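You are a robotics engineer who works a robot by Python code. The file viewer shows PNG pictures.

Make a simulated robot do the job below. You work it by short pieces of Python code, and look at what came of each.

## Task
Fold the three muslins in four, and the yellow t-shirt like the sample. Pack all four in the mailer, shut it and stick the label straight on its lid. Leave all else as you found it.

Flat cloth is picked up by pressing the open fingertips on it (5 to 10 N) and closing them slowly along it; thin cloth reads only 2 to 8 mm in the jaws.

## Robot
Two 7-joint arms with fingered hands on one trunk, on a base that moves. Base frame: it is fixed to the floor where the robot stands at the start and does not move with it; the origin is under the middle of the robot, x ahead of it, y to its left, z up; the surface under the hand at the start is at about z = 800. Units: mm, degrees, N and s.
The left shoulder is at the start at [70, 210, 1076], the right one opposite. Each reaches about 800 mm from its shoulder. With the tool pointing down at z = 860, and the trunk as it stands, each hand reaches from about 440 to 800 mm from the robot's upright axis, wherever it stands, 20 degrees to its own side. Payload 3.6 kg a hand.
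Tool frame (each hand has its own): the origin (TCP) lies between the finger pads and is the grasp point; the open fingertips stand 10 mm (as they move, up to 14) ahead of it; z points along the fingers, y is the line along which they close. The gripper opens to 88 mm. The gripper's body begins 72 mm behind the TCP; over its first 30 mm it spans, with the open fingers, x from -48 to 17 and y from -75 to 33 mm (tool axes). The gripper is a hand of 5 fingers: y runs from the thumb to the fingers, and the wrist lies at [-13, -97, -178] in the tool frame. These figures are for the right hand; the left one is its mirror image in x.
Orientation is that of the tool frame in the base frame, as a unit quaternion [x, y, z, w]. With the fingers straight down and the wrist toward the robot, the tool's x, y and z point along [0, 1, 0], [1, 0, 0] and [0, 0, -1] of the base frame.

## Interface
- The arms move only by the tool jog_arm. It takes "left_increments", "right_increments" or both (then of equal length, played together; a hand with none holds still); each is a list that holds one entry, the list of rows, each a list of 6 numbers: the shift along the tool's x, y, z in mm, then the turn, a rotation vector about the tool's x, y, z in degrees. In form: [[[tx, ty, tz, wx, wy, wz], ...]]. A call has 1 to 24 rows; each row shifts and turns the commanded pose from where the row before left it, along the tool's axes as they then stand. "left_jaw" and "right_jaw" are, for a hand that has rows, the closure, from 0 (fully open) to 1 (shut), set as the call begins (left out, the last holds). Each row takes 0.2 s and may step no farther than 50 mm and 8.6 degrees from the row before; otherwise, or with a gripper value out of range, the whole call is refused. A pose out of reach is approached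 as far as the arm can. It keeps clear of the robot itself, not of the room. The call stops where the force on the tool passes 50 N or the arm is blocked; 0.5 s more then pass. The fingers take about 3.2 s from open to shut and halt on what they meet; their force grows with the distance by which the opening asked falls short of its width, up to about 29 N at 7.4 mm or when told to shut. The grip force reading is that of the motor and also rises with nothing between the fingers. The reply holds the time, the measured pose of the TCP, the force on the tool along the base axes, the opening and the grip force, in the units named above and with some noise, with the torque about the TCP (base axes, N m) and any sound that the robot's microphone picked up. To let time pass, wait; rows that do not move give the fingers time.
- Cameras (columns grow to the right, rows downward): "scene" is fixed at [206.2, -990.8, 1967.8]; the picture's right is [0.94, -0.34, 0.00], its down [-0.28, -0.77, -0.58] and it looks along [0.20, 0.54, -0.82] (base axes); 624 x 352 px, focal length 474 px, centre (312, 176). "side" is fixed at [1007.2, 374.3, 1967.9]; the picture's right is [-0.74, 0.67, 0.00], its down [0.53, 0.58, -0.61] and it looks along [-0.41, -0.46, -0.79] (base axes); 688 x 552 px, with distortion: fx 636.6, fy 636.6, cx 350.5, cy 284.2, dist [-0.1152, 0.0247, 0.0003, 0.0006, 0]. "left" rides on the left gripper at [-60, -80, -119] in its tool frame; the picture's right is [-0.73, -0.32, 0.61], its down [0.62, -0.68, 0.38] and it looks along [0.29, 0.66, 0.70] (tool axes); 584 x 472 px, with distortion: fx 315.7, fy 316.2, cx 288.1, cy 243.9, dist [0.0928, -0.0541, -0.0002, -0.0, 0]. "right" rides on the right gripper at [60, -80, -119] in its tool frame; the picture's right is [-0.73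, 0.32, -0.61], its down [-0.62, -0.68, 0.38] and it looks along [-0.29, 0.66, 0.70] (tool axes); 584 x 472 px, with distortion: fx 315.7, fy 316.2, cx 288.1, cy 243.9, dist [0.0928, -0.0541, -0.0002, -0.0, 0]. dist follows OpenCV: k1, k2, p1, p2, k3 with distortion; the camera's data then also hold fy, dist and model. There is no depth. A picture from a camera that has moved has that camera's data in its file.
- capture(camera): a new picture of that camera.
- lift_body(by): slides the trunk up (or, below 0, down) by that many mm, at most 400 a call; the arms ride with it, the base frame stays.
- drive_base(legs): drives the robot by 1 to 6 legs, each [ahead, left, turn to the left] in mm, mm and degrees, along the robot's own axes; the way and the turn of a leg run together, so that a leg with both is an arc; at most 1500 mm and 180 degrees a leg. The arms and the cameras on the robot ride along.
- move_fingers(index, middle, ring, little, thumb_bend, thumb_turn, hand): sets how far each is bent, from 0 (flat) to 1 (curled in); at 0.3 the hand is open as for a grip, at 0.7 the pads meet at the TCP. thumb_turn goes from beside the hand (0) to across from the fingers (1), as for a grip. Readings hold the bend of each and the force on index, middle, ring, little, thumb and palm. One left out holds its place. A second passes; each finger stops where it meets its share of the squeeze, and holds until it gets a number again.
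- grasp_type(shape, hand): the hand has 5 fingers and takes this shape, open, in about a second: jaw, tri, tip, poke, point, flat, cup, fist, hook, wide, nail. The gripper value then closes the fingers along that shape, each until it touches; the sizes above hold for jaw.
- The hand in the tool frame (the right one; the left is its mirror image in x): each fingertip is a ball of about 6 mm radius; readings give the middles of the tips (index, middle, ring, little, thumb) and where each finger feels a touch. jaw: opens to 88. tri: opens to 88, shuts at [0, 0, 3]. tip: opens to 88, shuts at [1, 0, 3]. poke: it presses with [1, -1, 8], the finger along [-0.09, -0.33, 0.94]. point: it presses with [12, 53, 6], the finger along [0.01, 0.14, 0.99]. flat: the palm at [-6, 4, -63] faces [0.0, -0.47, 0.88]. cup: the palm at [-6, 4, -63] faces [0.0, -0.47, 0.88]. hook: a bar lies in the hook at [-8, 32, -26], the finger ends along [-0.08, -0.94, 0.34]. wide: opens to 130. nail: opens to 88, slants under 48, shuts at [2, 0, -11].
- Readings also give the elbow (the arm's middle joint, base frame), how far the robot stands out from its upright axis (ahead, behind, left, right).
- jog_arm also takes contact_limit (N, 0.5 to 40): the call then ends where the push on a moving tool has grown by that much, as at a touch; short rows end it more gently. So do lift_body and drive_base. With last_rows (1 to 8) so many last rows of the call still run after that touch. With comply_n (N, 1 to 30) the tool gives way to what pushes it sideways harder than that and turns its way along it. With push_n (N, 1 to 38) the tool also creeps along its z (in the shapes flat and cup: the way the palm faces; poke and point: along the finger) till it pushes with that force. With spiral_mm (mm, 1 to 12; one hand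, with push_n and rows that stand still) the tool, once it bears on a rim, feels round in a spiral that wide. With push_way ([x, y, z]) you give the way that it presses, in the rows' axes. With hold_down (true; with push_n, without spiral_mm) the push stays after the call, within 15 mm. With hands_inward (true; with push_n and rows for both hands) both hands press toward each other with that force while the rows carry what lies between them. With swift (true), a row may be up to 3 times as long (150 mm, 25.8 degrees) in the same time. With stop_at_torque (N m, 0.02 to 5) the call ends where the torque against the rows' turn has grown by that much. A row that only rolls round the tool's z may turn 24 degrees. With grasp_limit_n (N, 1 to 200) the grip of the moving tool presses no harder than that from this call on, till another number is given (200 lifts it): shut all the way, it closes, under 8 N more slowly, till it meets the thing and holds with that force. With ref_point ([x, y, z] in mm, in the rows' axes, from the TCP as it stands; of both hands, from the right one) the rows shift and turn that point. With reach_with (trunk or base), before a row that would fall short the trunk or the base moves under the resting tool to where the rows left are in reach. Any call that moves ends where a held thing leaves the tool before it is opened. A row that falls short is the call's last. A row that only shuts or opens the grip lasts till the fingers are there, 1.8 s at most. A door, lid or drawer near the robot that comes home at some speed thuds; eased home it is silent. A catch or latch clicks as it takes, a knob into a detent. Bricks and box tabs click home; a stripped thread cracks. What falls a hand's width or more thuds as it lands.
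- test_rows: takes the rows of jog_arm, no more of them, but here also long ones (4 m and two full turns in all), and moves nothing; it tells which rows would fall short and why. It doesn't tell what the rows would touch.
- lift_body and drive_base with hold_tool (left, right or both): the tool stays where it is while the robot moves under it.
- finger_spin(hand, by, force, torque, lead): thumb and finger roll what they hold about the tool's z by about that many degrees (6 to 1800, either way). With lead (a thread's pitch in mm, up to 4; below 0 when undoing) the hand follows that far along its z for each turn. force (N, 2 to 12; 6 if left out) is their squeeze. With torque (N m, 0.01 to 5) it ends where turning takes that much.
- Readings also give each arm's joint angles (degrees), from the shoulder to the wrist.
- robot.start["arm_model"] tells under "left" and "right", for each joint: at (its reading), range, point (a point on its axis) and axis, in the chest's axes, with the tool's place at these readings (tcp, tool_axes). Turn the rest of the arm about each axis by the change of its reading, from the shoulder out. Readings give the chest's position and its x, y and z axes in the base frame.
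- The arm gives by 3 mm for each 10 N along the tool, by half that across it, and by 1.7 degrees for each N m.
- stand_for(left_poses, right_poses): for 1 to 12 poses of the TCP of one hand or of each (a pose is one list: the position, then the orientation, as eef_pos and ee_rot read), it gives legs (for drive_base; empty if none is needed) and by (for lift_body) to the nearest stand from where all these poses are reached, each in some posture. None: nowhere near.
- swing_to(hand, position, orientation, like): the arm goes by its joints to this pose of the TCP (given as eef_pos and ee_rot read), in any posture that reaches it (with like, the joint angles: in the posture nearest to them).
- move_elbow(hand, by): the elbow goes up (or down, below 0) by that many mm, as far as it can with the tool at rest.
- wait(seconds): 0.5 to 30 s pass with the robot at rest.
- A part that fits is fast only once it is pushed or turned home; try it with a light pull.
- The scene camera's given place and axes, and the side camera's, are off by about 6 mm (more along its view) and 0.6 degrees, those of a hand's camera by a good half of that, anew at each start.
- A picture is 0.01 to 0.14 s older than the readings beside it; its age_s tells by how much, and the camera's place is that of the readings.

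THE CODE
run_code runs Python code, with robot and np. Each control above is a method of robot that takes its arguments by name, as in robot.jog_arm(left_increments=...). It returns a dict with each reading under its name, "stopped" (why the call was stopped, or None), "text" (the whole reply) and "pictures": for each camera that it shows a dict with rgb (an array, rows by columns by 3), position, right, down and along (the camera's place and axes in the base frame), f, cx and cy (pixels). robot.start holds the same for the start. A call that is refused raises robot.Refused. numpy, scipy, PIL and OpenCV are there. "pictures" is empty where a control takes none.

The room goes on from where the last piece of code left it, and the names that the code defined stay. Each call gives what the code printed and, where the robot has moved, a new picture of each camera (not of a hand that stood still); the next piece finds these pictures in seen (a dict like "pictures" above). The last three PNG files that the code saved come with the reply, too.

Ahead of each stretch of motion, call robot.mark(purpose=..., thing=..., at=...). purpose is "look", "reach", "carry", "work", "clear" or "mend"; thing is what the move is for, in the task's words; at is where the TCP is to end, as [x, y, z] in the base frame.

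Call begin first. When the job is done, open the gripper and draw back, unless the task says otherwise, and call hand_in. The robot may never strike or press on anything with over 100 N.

Request:
begin()

```text
The code runs in /workdir/runs/start0.
t: 0.0
left_eef_pos: [535.6, -45.7, 1098.4]
left_ee_rot: [0.708, 0.707, 0.0, 0.0]
left_ft_force: [0.0, 0.0, 0.0]
left_torque: [0.0, 0.0, 0.0]
left_finger_gap: 87.8
left_finger_force: 0.0
left_shape: jaw
left_bend: [0.3, 0.3, 0.3, 0.3, 0.3, 0.97]
left_finger forces: [0.1, 0.0, 0.0, 0.1, 0.0, 0.1]
left_fingertips: [[-4.5, 48.9, 2.0], [8.8, 50.4, 3.1], [22.6, 49.9, 0.0], [35.5, 47.5, -15.6], [-0.4, -49.9, 0.8]]
left_joint angles: [136.5, 7.2, -113.7, 84.2, 102.4, -68.8, 72.7]
left_elbow: [290.0, 222.0, 1291.0]
right_eef_pos: [360.2, -356.7, 1025.9]
right_ee_rot: [0.707, 0.707, 0.0, 0.0]
right_ft_force: [0.0, 0.0, 0.0]
right_torque: [0.0, 0.0, 0.0]
right_finger_gap: 87.8
right_finger_force: 0.0
right_shape: jaw
right_bend: [0.3, 0.3, 0.3, 0.3, 0.3, 0.97]
right_finger forces: [0.0, 0.0, 0.0, 0.1, 0.0, 0.1]
right_fingertips: [[5.3, 48.6, 2.7], [-8.6, 50.0, 3.2], [-23.3, 49.8, -0.1], [-36.0, 47.2, -16.0], [-0.4, -49.6, 1.6]]
right_joint angles: [33.7, 131.8, -24.3, 135.8, 107.4, -43.3, 30.1]
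right_elbow: [-16.0, -447.0, 1253.1]
trunk travel left (down, up): [-612.0, 328.0]
robot x, y, heading: [0.0, 0.1, -0.2]
stands out: [600.0, 270.0, 290.0, 520.0]
chest position: [2.0, -1.5, 1075.7]
chest axes: [[1.0, 0.0, -0.0018], [0.0, 1.0, 0.0014], [0.0018, -0.0014, 1.0]]
at 0 s; pictures: scene, right, left, side
```

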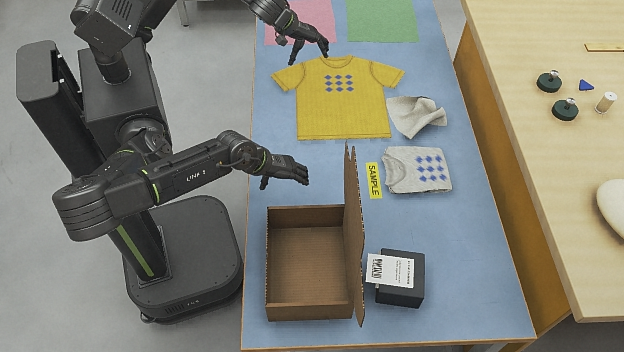

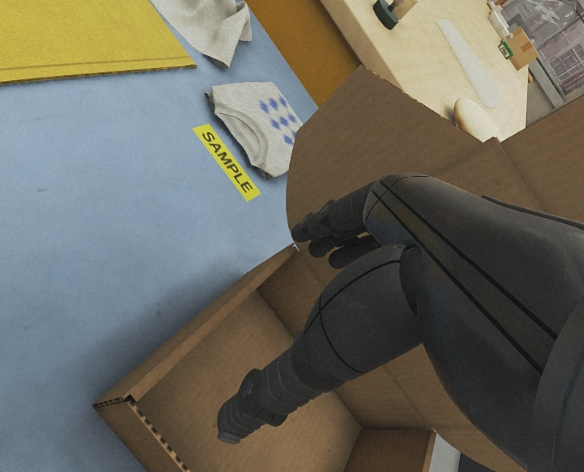

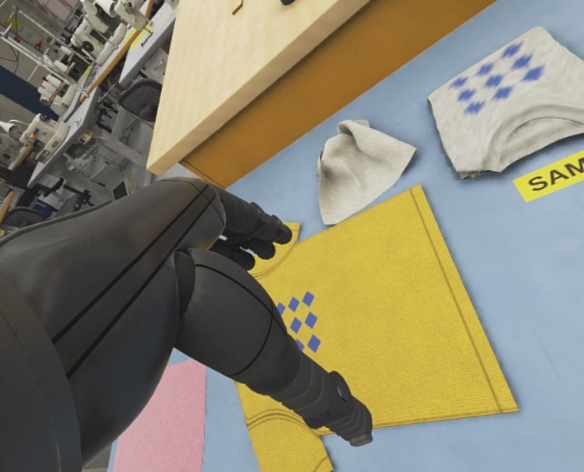

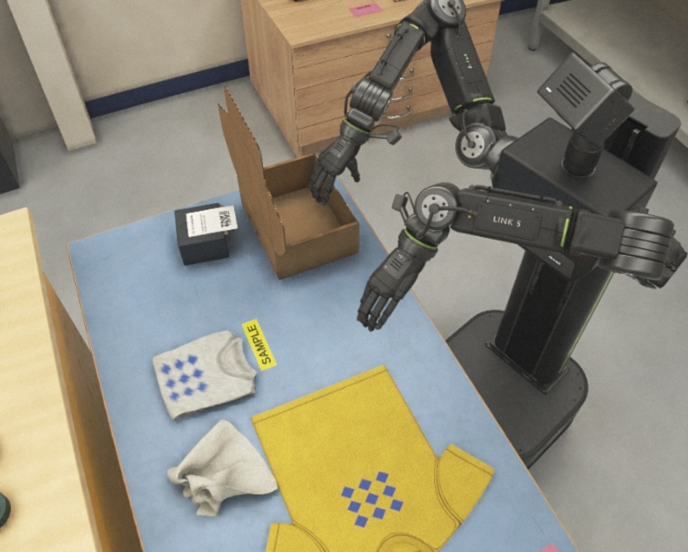

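```python
import numpy as np, cv2
from PIL import Image
S=robot.start
print(S.keys())
for k,p in S['pictures'].items():
    print(k,{a:(b if a!='rgb' else b.shape) for a,b in p.items()})
print(S['arm_model'])
def save(p,name,box=None,s=2):
    im=p['rgb'] if isinstance(p,dict) else p
    if box: im=im[box[1]:box[3],box[0]:box[2]]
    im=cv2.resize(im,None,fx=s,fy=s,interpolation=cv2.INTER_CUBIC)
    Image.fromarray(im).save(name)
save(S['pictures']['scene'],'a.png',(220,0,560,352),4)
save(S['pictures']['side'],'b.png',(40,60,600,552),2.5)
```

```text
dict_keys(['stopped', 'text', 't', 'left_eef_pos', 'left_ee_rot', 'left_ft_force', 'left_torque', 'left_finger_gap', 'left_finger_force', 'left_shape', 'left_bend', 'left_finger forces', 'left_fingertips', 'left_joint angles', 'left_elbow', 'right_eef_pos', 'right_ee_rot', 'right_ft_force', 'right_torque', 'right_finger_gap', 'right_finger_force', 'right_shape', 'right_bend', 'right_finger forces', 'right_fingertips', 'right_joint angles', 'right_elbow', 'trunk travel left (down, up)', 'robot x, y, heading', 'stands out', 'chest position', 'chest axes', 'pictures', 'arm_model'])
scene {'position': array([ 206.2, -990.8, 1967.8]), 'right': array([ 0.941 , -0.3385,  0.    ]), 'down': array([-0.2766, -0.7688, -0.5766]), 'along': array([ 0.1952,  0.5425, -0.817 ]), 'f': 474.0, 'cx': 312.0, 'cy': 176.0, 'age_s': 0.032, 'rgb': (352, 624, 3)}
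right {'position': array([ 279.5, -296.3, 1145. ]), 'right': array([ 0.3229, -0.7255,  0.6078]), 'down': array([-0.6813, -0.6239, -0.3828]), 'along': array([ 0.6569, -0.2906, -0.6957]), 'f': 315.7, 'cx': 288.1, 'cy': 243.9, 'fy': 316.2, 'dist': array([ 0.0928, -0.0541, -0.0002, -0.    ,  0.    ]), 'model': 'radial', 'age_s': 0.022, 'rgb': (472, 584, 3)}
left {'position': array([ 456.2, -105.2, 1218. ]), 'right': array([-0.3239, -0.727 , -0.6054]), 'down': array([-0.6809,  0.6234, -0.3844]), 'along': array([ 0.6569,  0.2877, -0.697 ]), 'f': 315.7, 'cx': 288.1, 'cy': 243.9, 'fy': 316.2, 'dist': array([ 0.0928, -0.0541, -0.0002, -0.    ,  0.    ]), 'model': 'radial', 'age_s': 0.036, 'rgb': (472, 584, 3)}
side {'position': array([1007.2,  374.3, 1967.9]), 'right': array([-0.7401,  0.6725,  0.    ]), 'down': array([ 0.5303,  0.5836, -0.615 ]), 'along': array([-0.4136, -0.4552, -0.7885]), 'f': 636.6, 'cx': 350.5, 'cy': 284.2, 'fy': 636.6, 'dist': array([-0.1152,  0.0247,  0.0003,  0.0006,  0.    ]), 'model': 'radial', 'age_s': 0.04, 'rgb': (552, 688, 3)}
{'left': {'at': [136.47, 7.16, -113.72, 84.19, 102.4, -68.76, 72.75], 'range': [[-66.0, 170.0], [-23.0, 147.0], [-147.0, 147.0], [2.0, 144.0], [-164.0, 164.0], [-81.0, 81.0], [-172.0, 172.0]], 'point': [[68.1, 143.9, 0.1], [68.1, 211.8, 0.0], [130.8, 223.4, 66.3], [288.1, 223.9, 215.4], [347.5, 147.2, 225.8], [434.2, -29.3, 202.4], [467.5, -29.5, 158.5]], 'axis': [[0.0, -1.0, 0.0014], [-0.7263, 0.001, 0.6874], [-0.682, -0.1257, -0.7205], [0.6305, 0.3982, -0.6663], [-0.4378, 0.8912, 0.1183], [-0.7613, -0.2975, -0.576], [-0.6043, 0.0038, 0.7967]], 'slides': [False, False, False, False, False, False, False], 'tcp': [531.7, -42.7, 24.9], 'tool_axes': [[0.0015, 1.0, -0.0036], [1.0, -0.0015, 0.0031], [0.0031, -0.0036, -1.0]]}, 'right':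 {'at': [33.72, 131.78, -24.27, 135.81, 107.37, -43.34, 30.13], 'range': [[-66.0, 170.0], [-23.0, 147.0], [-147.0, 147.0], [2.0, 144.0], [-164.0, 164.0], [-81.0, 81.0], [-172.0, 172.0]], 'point': [[68.1, -140.9, 0.5], [68.1, -208.8, 0.6], [33.9, -277.3, 51.6], [-18.7, -445.3, 178.0], [78.2, -434.1, 174.0], [258.9, -366.0, 130.2], [292.2, -366.2, 86.4]], 'axis': [[0.0, -1.0, 0.0014], [-0.8307, -0.0008, -0.5567], [-0.3709, -0.745, 0.5545], [-0.037, 0.6085, 0.7927], [0.9127, 0.3436, -0.2211], [0.3994, -0.8644, 0.3054], [0.6047, -0.002, -0.7965]], 'slides': [False, False, False, False, False, False, False], 'tcp': [356.5, -353.9, -47.3], 'tool_axes': [[0.0004, 1.0, -0.0022], [1.0, -0.0004, 0.0036], [0.0036, -0.0022, -1.0]]}}
at 0 s; pictures: a.png, b.png
```

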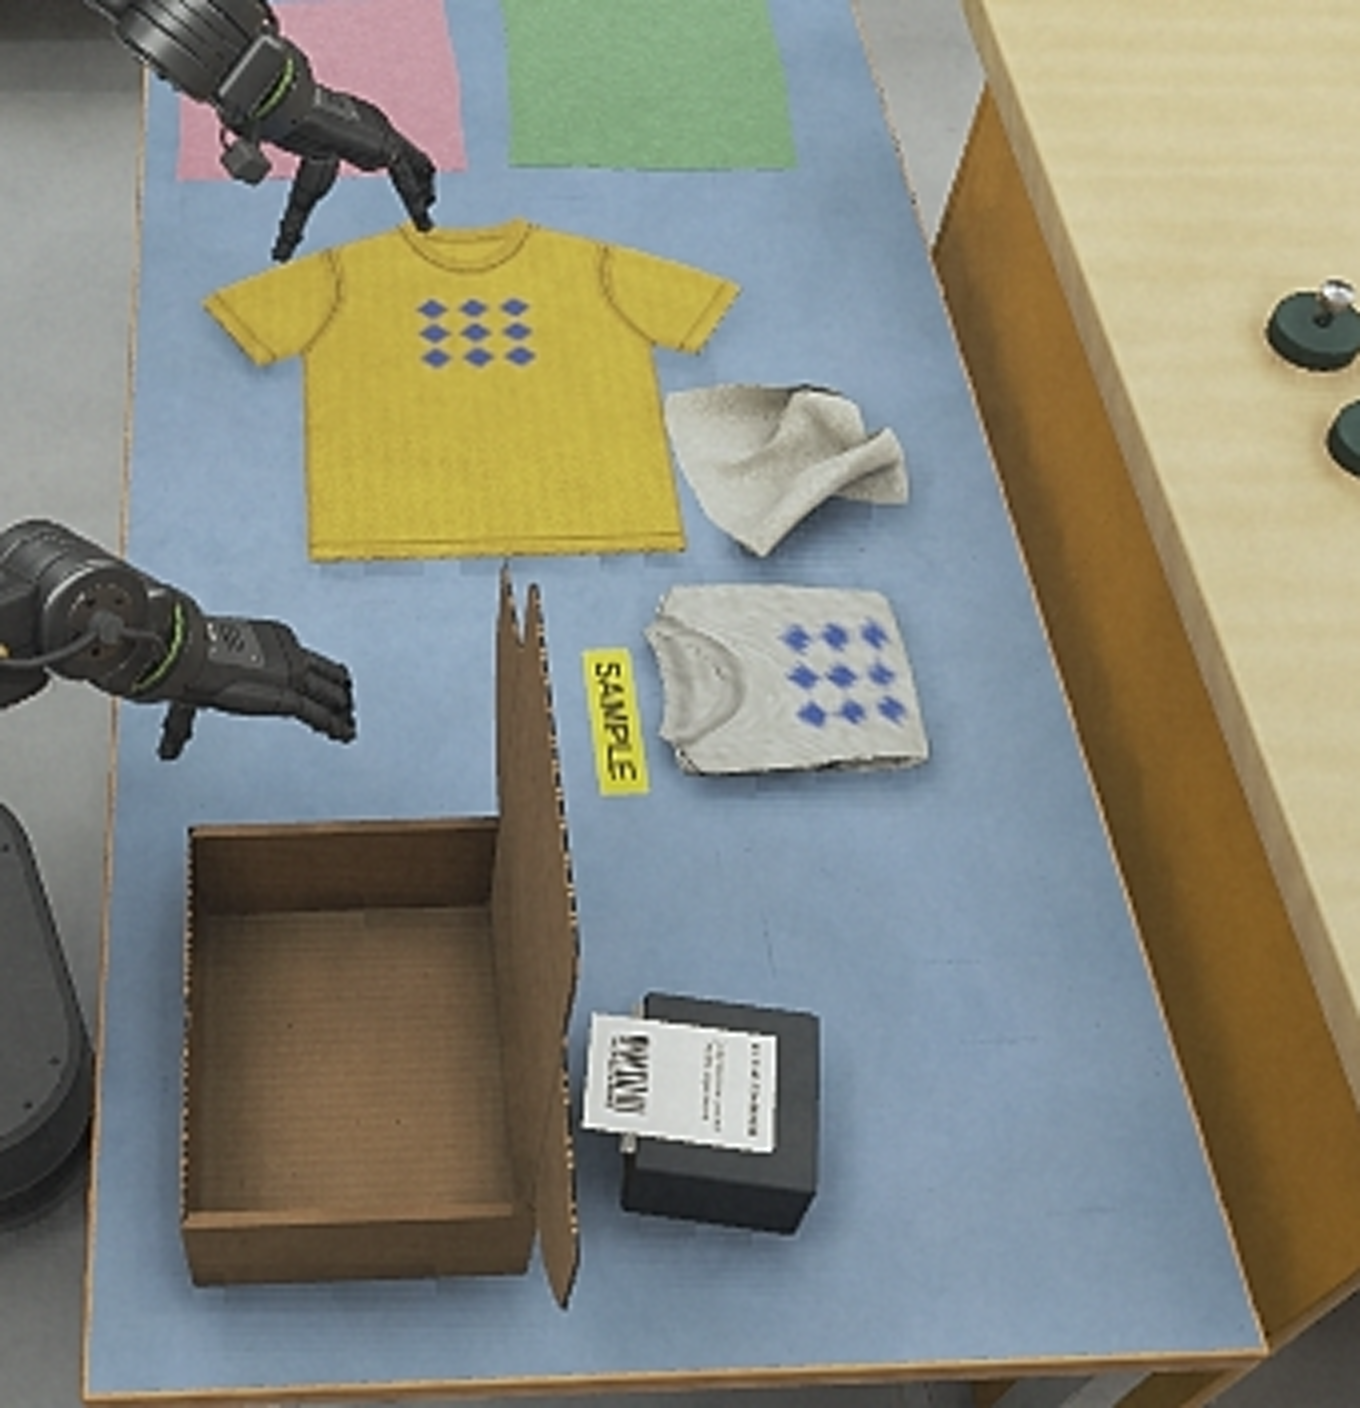

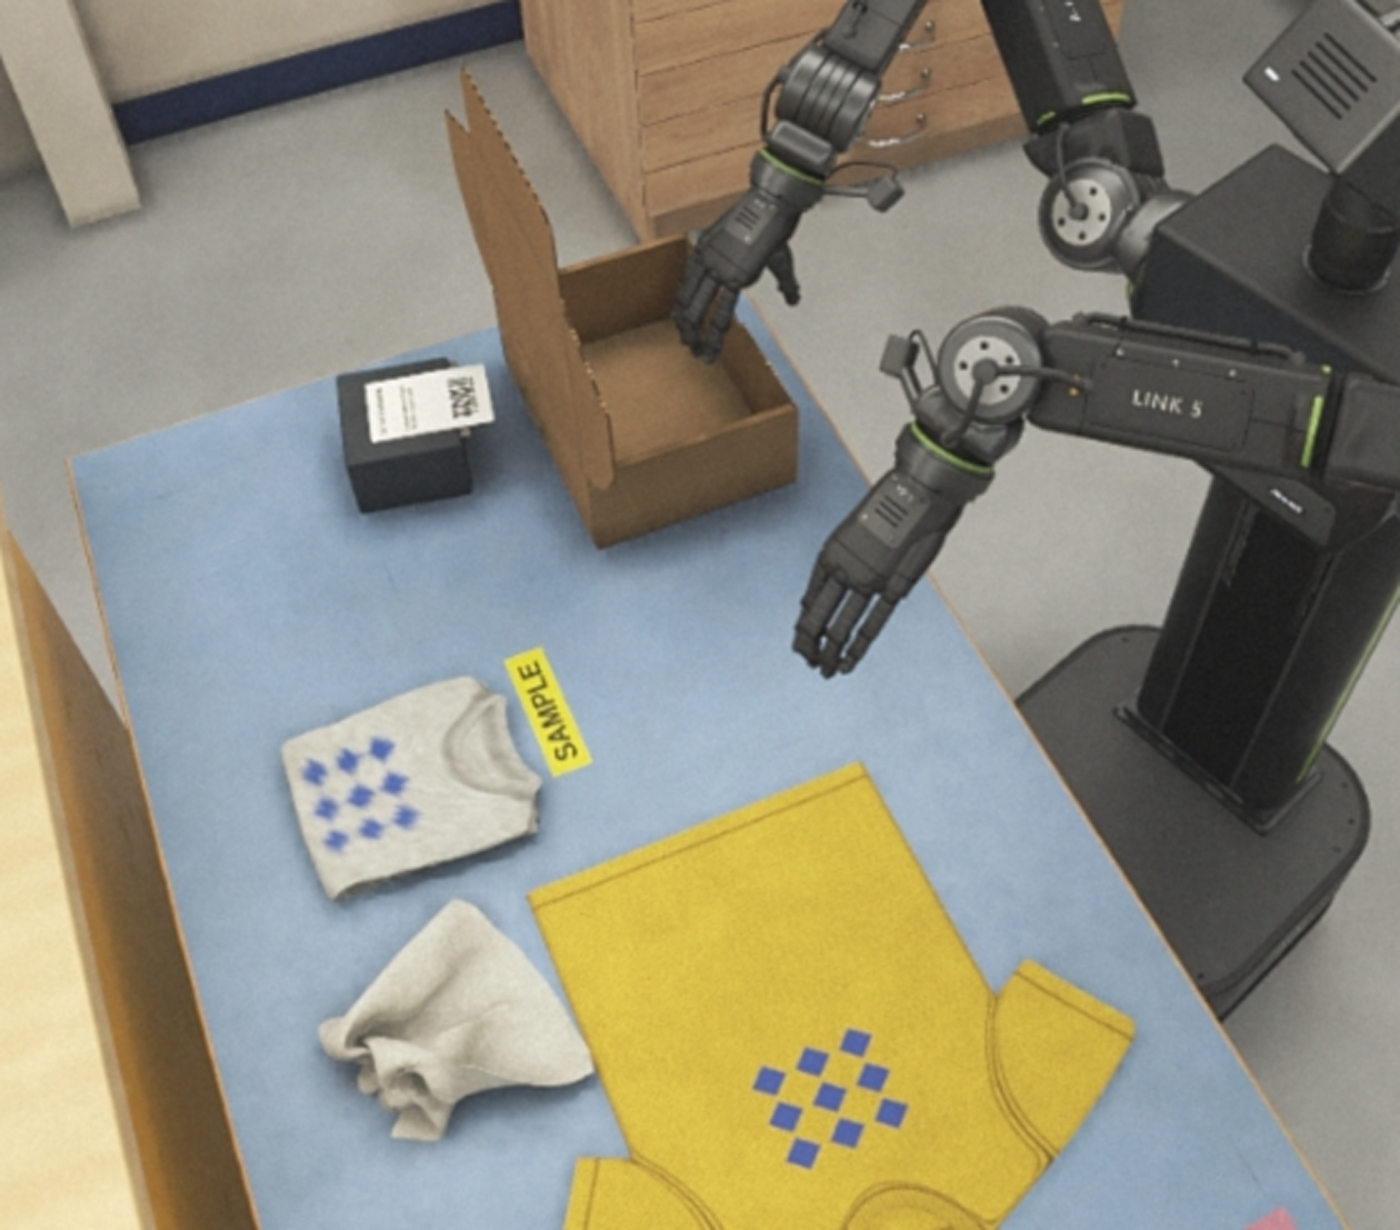

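```python
from scipy.spatial.transform import Rotation as Rot
def camK(p):
    K=np.array([[p['f'],0,p['cx']],[0,p.get('fy',p['f']),p['cy']],[0,0,1.]])
    d=np.array(p.get('dist',np.zeros(5)),float)
    R=np.array([p['right'],p['down'],p['along']],float)
    return K,d,R,np.array(p['position'],float)
def proj(p,P):
    K,d,R,C=camK(p)
    P=np.asarray(P,float); sh=P.shape[:-1]
    Q=(P.reshape(-1,3)-C)@R.T
    z=Q[:,2]; x=Q[:,0]/z; y=Q[:,1]/z
    r2=x*x+y*y
    k=1+d[0]*r2+d[1]*r2**2+d[4]*r2**3
    xd=x*k+2*d[2]*x*y+d[3]*(r2+2*x*x); yd=y*k+d[2]*(r2+2*y*y)+2*d[3]*x*y
    uv=np.stack([K[0,0]*xd+K[0,2],K[1,1]*yd+K[1,2]],-1)
    uv[(z<=1)|(r2>1.9)]=-1e4
    return uv.reshape(*sh,2)
def ray(p,uv):
    K,d,R,C=camK(p)
    n=cv2.undistortPointsIter(np.array(uv,float).reshape(-1,1,2),K,d,None,None,(cv2.TERM_CRITERIA_COUNT,50,1e-9)).reshape(-1,2)
    v=np.c_[n,np.ones(len(n))]@R
    return C,v/np.linalg.norm(v,axis=1,keepdims=True)
def onz(p,uv,z=800):
    C,v=ray(p,uv); t=(z-C[2])/v[:,2]
    return C+v*t[:,None]
def tri(obs):
    A=np.zeros((3,3));b=np.zeros(3);L=[]
    for p,uv in obs:
        C,v=ray(p,uv);v=v[0];M=np.eye(3)-np.outer(v,v);A+=M;b+=M@C;L.append((C,M))
    X=np.linalg.solve(A,b)
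    return X,[round(float(np.linalg.norm(M@(X-C))),1) for C,M in L]
def ortho(p,xr,yr,z=800,s=1.0,grid=50,name=None):
    # up = +x, left = +y
    xs=np.arange(xr[1],xr[0],-1/s); ys=np.arange(yr[1],yr[0],-1/s)
    X,Y=np.meshgrid(xs,ys,indexing='ij')
    uv=proj(p,np.stack([X,Y,np.full_like(X,z)],-1)).astype(np.float32)
    im=cv2.remap(p['rgb'],uv[...,0],uv[...,1],cv2.INTER_CUBIC)
    im=np.ascontiguousarray(im)
    if grid:
        ov=im.copy()
        for x in range(int(np.ceil(xr[0]/grid))*grid,int(xr[1])+1,grid):
            r=int(round((xr[1]-x)*s)); cv2.line(ov,(0,r),(im.shape[1],r),(255,0,0),1)
        for y in range(int(np.ceil(yr[0]/grid))*grid,int(yr[1])+1,grid):
            c=int(round((yr[1]-y)*s)); cv2.line(ov,(c,0),(c,im.shape[0]),(255,0,0),1)
        im=cv2.addWeighted(ov,0.25,im,0.75,0)
        for x in range(int(np.ceil(xr[0]/grid))*grid,int(xr[1])+1,grid):
            r=int(round((xr[1]-x)*s)); cv2.putText(im,str(x),(2,r-2),0,0.4,(255,0,0),1)
        for y in range(int(np.ceil(yr[0]/grid))*grid,int(yr[1])+1,grid):
            c=int(round((yr[1]-y)*s)); cv2.putText(im,str(y),(c+2,12),0,0.4,(255,0,0),1)
    if name: Image.fromarray(im).save(name)
    return im
P0=S['pictures']
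ortho(P0['scene'],(200,1100),(-850,850),name='a.png',s=0.95)
ortho(P0['side'],(200,1100),(-850,850),name='b.png',s=0.95)
ortho(P0['left'],(200,1100),(-850,850),name='c.png',s=0.95)
```

```text
at 0 s; pictures: a.png, b.png, c.png
```

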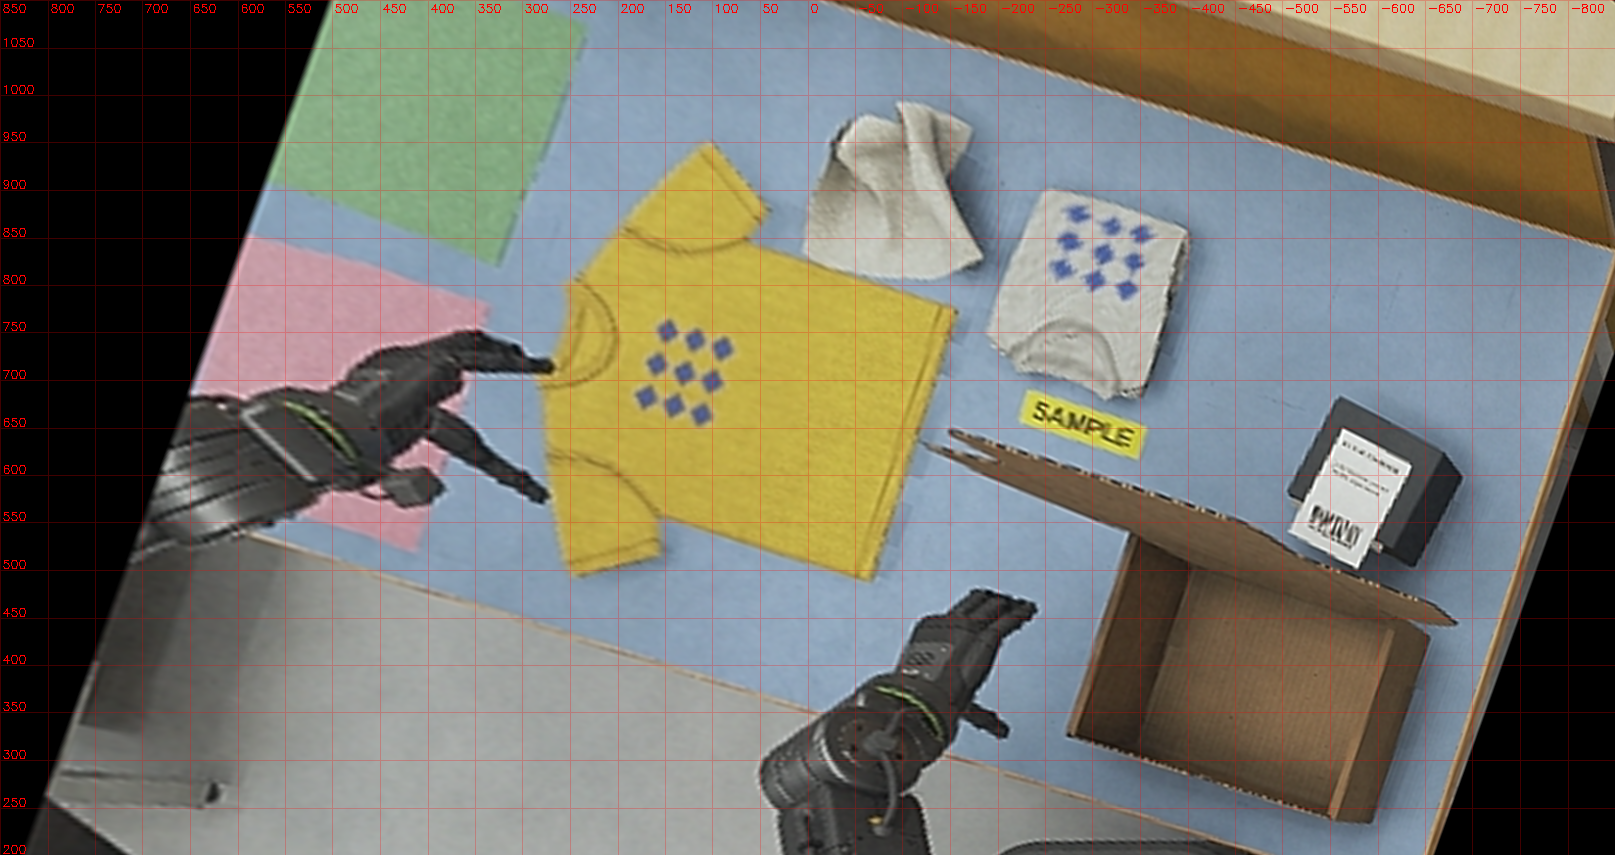

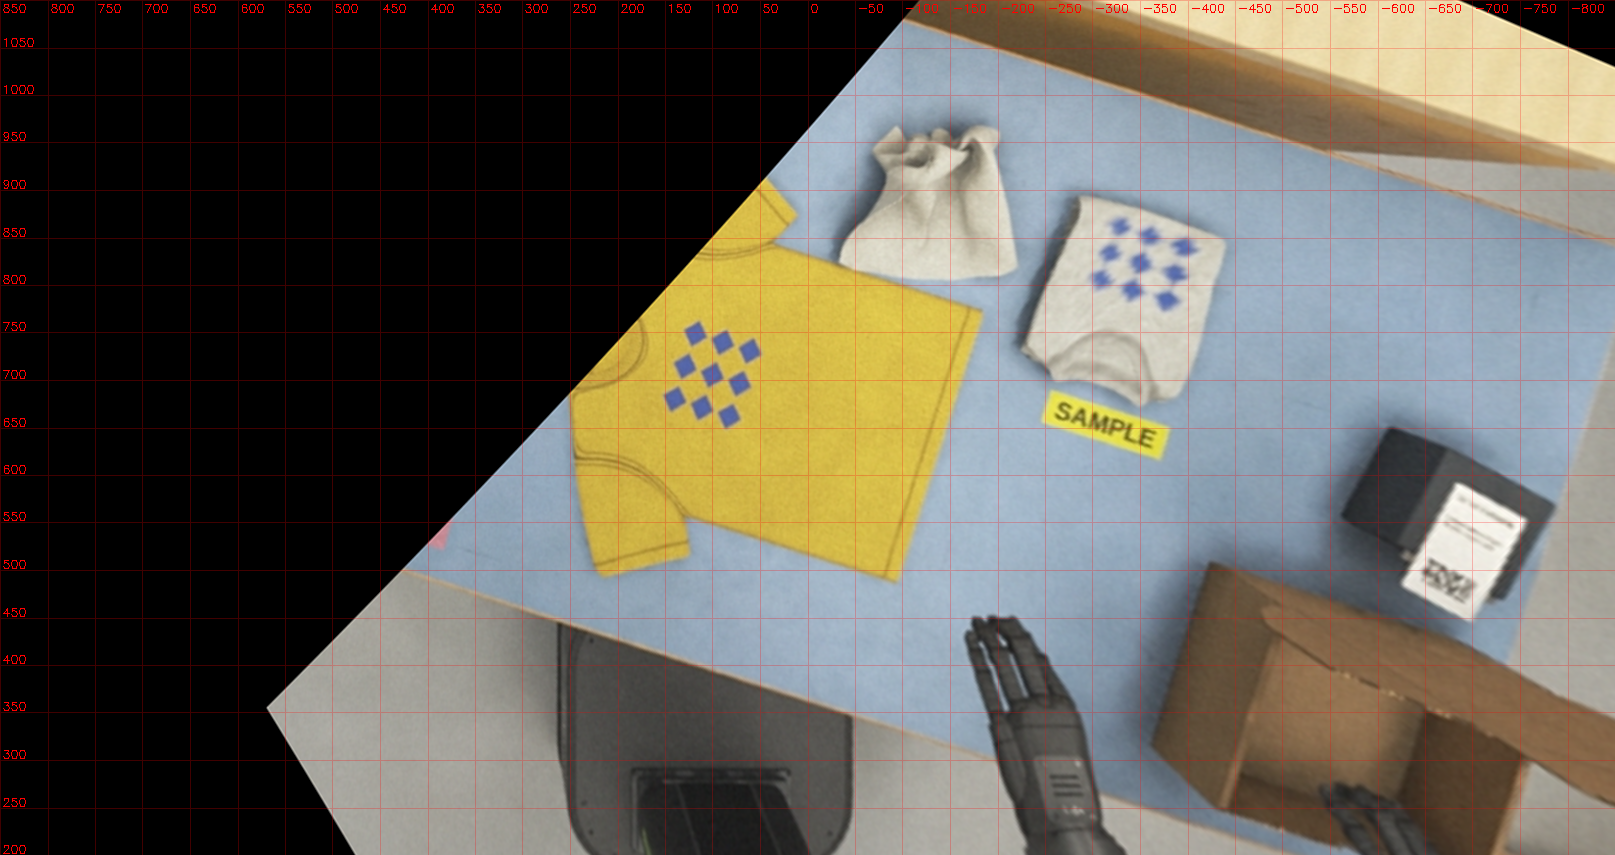

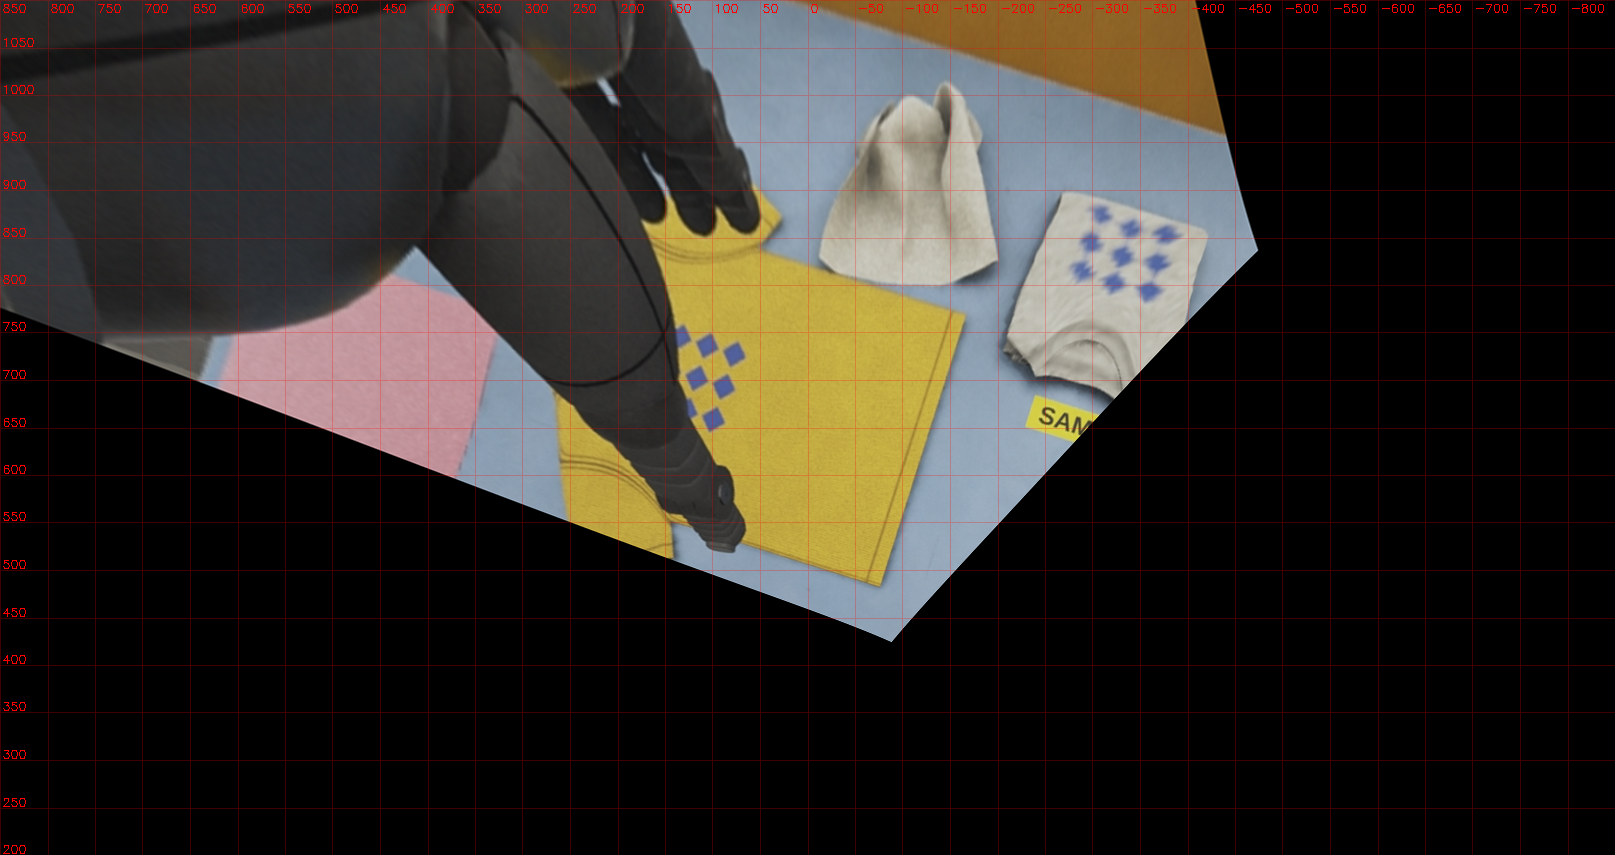

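```python
def cap(c,n=1):
    ims=[];
    for i in range(n):
        r=robot.capture(camera=c); p=r['pictures'][c]; ims.append(p['rgb'].astype(np.float32))
    p=dict(p); p['rgb']=np.clip(np.mean(ims,0),0,255).astype(np.uint8); return p
A0={c:cap(c,6) for c in ['scene','side','left','right']}
save(A0['left'],'a.png',(400,10,584,210),6)
save(A0['side'],'b.png',(160,70,380,300),6)
save(A0['right'],'c.png',None,2.4)
```

```text
at 0 s; pictures: a.png, b.png, c.png
```

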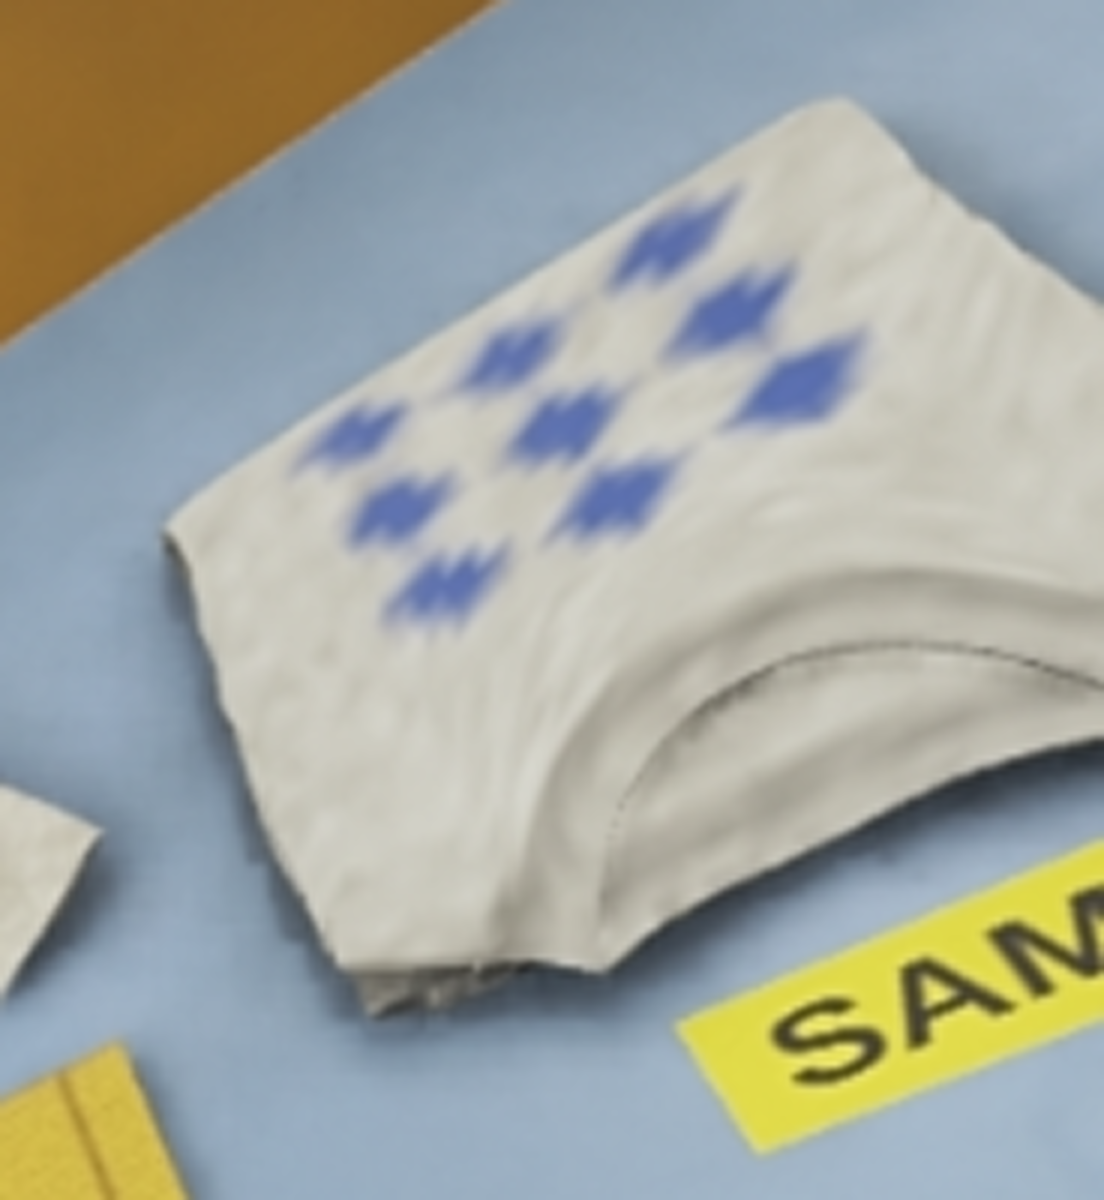

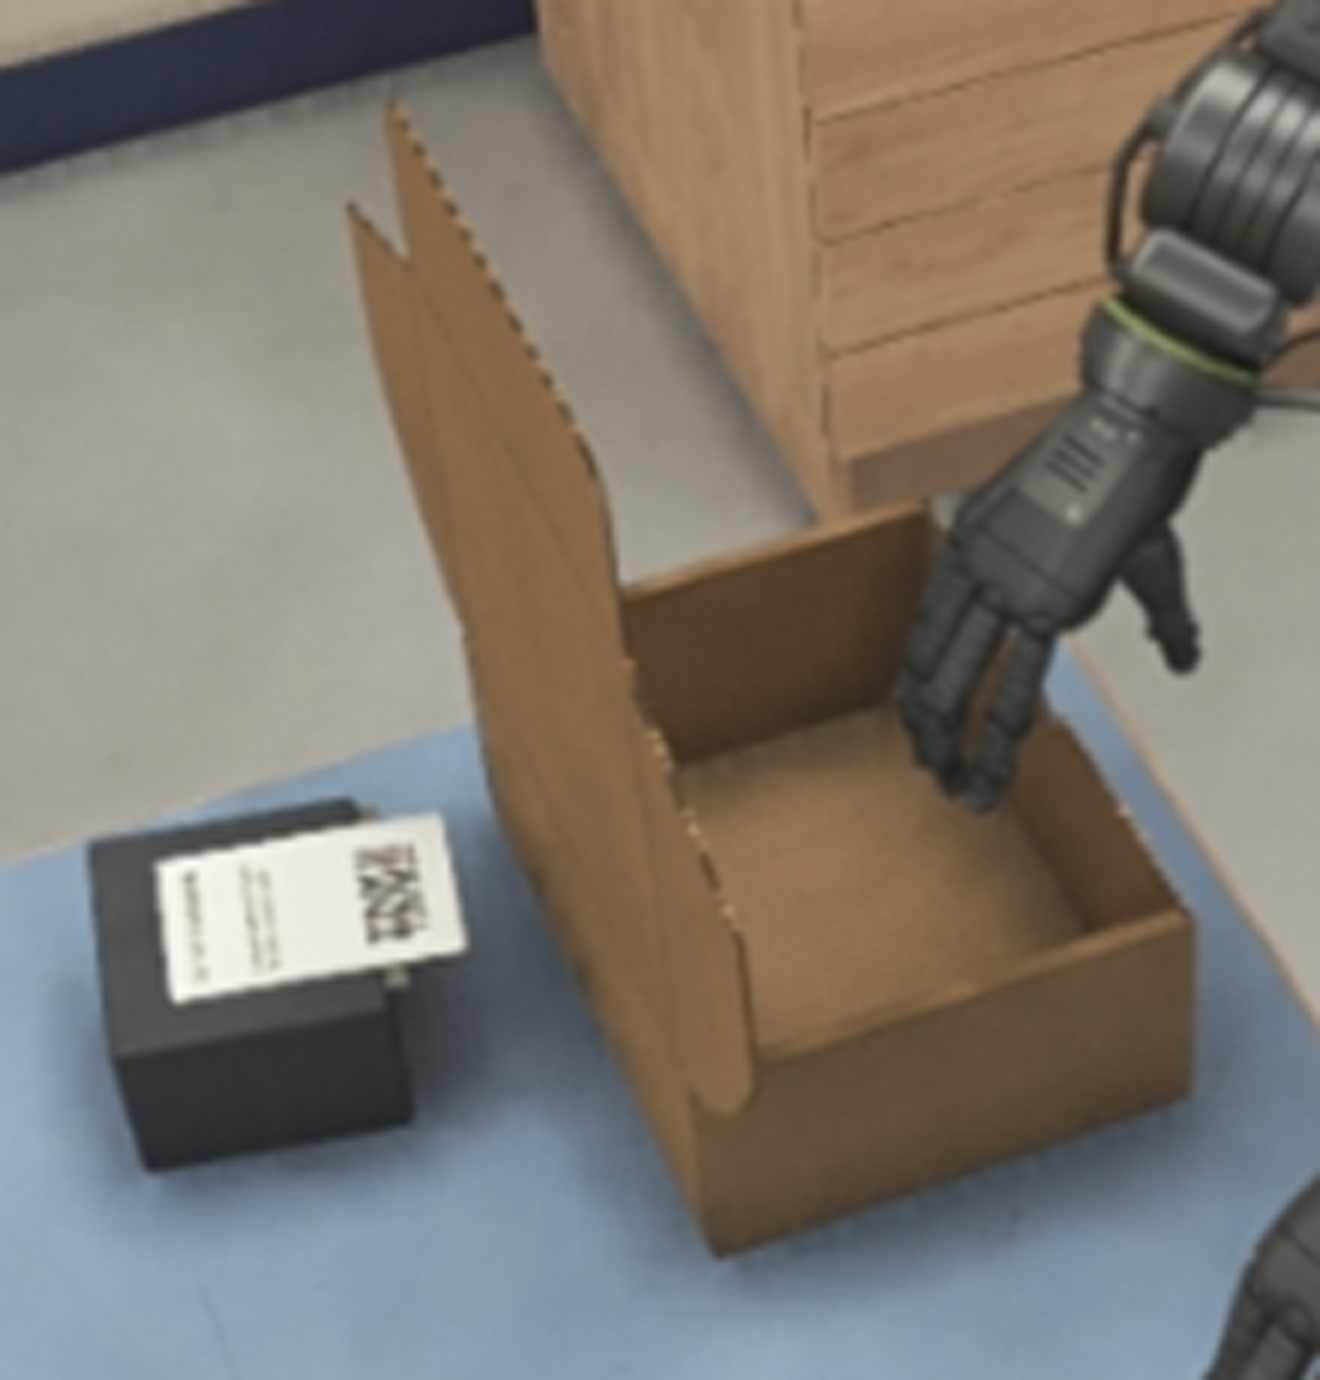

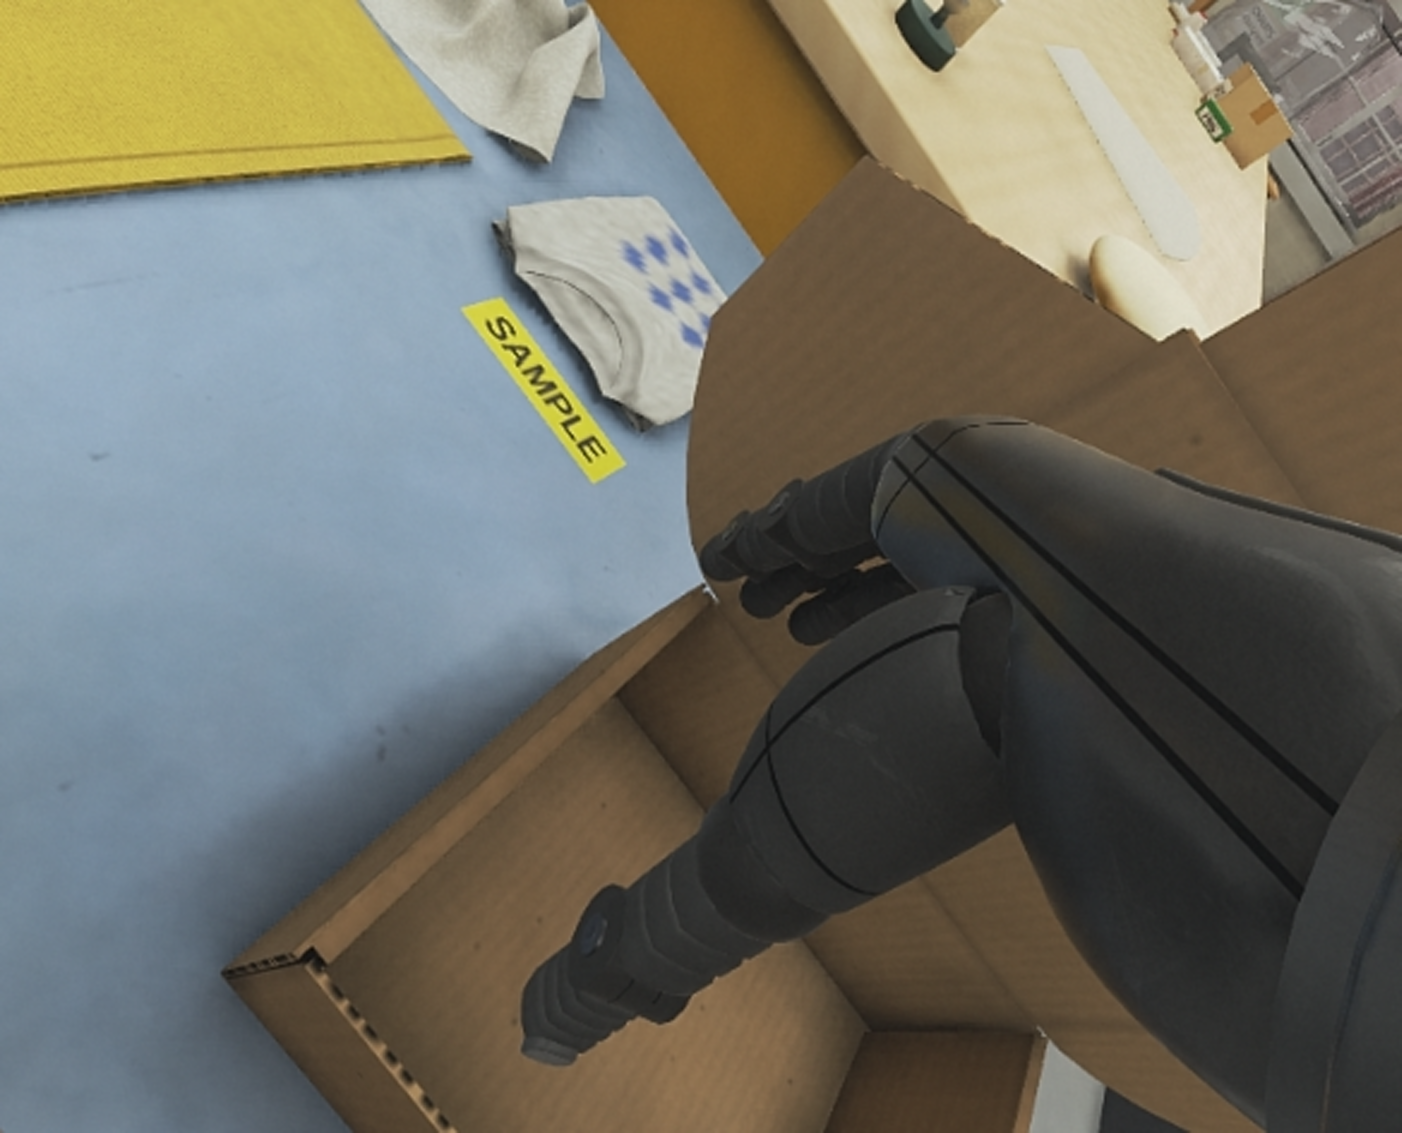

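```python
from scipy import ndimage as ndi
def diamonds(p):
    im=p['rgb'].astype(float)
    m=(im[...,2]-im[...,0]>25)&(im[...,2]-im[...,1]>25)
    lab,n=ndi.label(m); out=[]
    for i in range(1,n+1):
        a=(lab==i)
        if 4<=a.sum()<400:
            r,c=ndi.center_of_mass(a); out.append((c,r,a.sum()))
    return np.array(out)
for c in A0:
    d=diamonds(A0[c]); 
    if len(d):
        w=onz(A0[c],d[:,:2])
        print(c)
        for a,b in zip(d,w):
            if 600<b[0]<950 and -450<b[1]<250: print('  ',a.round(1),b[:2].round(0))
def zoomgrid(p,box,s,name,step=10):
    im=p['rgb'][box[1]:box[3],box[0]:box[2]]
    im=np.ascontiguousarray(cv2.resize(im,None,fx=s,fy=s,interpolation=cv2.INTER_CUBIC)); ov=im.copy()
    for x in range(int(np.ceil(box[0]/step))*step,box[2],step):
        c=int(round((x-box[0]+0.5)*s)); cv2.line(ov,(c,0),(c,im.shape[0]),(255,0,0),1)
    for y in range(int(np.ceil(box[1]/step))*step,box[3],step):
        r=int(round((y-box[1]+0.5)*s)); cv2.line(ov,(0,r),(im.shape[1],r),(255,0,0),1)
    im=cv2.addWeighted(ov,0.2,im,0.8,0)
    for x in range(int(np.ceil(box[0]/step))*step,box[2],step):
        c=int(round((x-box[0]+0.5)*s)); cv2.putText(im,str(x),(c+1,10),0,0.35,(255,0,0),1)
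    for y in range(int(np.ceil(box[1]/step))*step,box[3],step):
        r=int(round((y-box[1]+0.5)*s)); cv2.putText(im,str(y),(0,r-1),0,0.35,(255,0,0),1)
    Image.fromarray(im).save(name)
zoomgrid(A0['scene'],(240,130,440,352),6,'a.png')
zoomgrid(A0['side'],(230,170,510,500),4,'b.png')
zoomgrid(A0['scene'],(250,0,460,145),7,'c.png')
```

```text
scene
   [327.5  76.7   6. ] [682. 171.]
   [338.   76.5   6. ] [718. 159.]
   [348.   76.5   6. ] [751. 147.]
   [328.2  82.8   6. ] [674. 141.]
   [338.5  82.7   6. ] [708. 130.]
   [349.   82.5   6. ] [743. 118.]
   [328.7  89.    7. ] [665. 112.]
   [339.   88.5   6. ] [699. 102.]
   [350.   88.5   6. ] [735.  89.]
   [428.4 158.7  27. ] [ 846. -276.]
   [438.  158.5  22. ] [ 875. -285.]
   [418.7 159.3  23. ] [ 817. -268.]
   [439.8 168.2  19. ] [ 862. -320.]
   [420.5 169.   24. ] [ 805. -303.]
   [429.9 168.7  25. ] [ 833. -311.]
   [442.4 177.   21. ] [ 853. -352.]
   [422.6 178.1  25. ] [ 795. -335.]
   [432.5 177.5  20. ] [ 825. -343.]
side
   [191.9 359.2  58. ] [ 784. -378.]
   [178.7 364.1  54. ] [ 813. -387.]
   [165.6 368.8  55. ] [ 840. -396.]
   [197.1 373.1  59. ] [ 795. -342.]
   [183.9 378.3  54. ] [ 823. -350.]
   [170.3 383.2  49. ] [ 852. -359.]
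   [201.6 386.5  52. ] [ 806. -309.]
   [188.2 391.2  45. ] [ 834. -318.]
   [174.1 395.8  42. ] [ 862. -329.]
   [381.8 476.6  63. ] [662.  83.]
   [364.6 484.3  66. ] [697.  72.]
   [388.8 490.5  64. ] [671. 112.]
   [347.2 491.9  67. ] [731.  61.]
   [371.4 498.3  68. ] [706. 100.]
   [396.1 504.8  67. ] [681. 140.]
   [353.8 506.2  69. ] [740.  89.]
   [378.5 512.8  70. ] [715. 129.]
   [360.9 520.9  73. ] [749. 118.]
left
   [511.   50.3 124. ] [ 853. -377.]
   [521.5  61.8 150. ] [ 823. -368.]
   [484.7  69.1 100. ] [ 859. -340.]
   [532.8  74.  173. ] [ 794. -359.]
   [493.4  80.6 132. ] [ 830. -331.]
   [458.9  82.2  78. ] [ 874. -309.]
   [502.6  92.5 142. ] [ 802. -322.]
   [465.8  94.8 111. ] [ 845. -298.]
   [473.9 107.5 120. ] [ 815. -289.]
   [307.9 298.5  74. ] [727.  77.]
   [293.2 304.   68. ] [736. 106.]
   [279.9 308.5  48. ] [746. 133.]
   [310.5 319.8  86. ] [693.  88.]
   [295.4 325.   78. ] [702. 117.]
   [313.5 343.2 101. ] [659. 100.]
   [299.5 345.1  34. ] [670. 123.]
right
   [282.6 101.2  28. ] [ 893. -297.]
   [273.  103.5  46. ] [ 861. -286.]
   [263.8 106.8  40. ] [ 830. -278.]
   [291.5 117.7  24. ] [ 874. -330.]
   [283.7 121.2  35. ] [ 845. -322.]
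   [275. 124.  35.] [ 817. -313.]
   [293.5 134.    6. ] [ 838. -351.]
   [287.9 139.7  38. ] [ 810. -348.]
at 0 s; pictures: a.png, b.png, c.png
```

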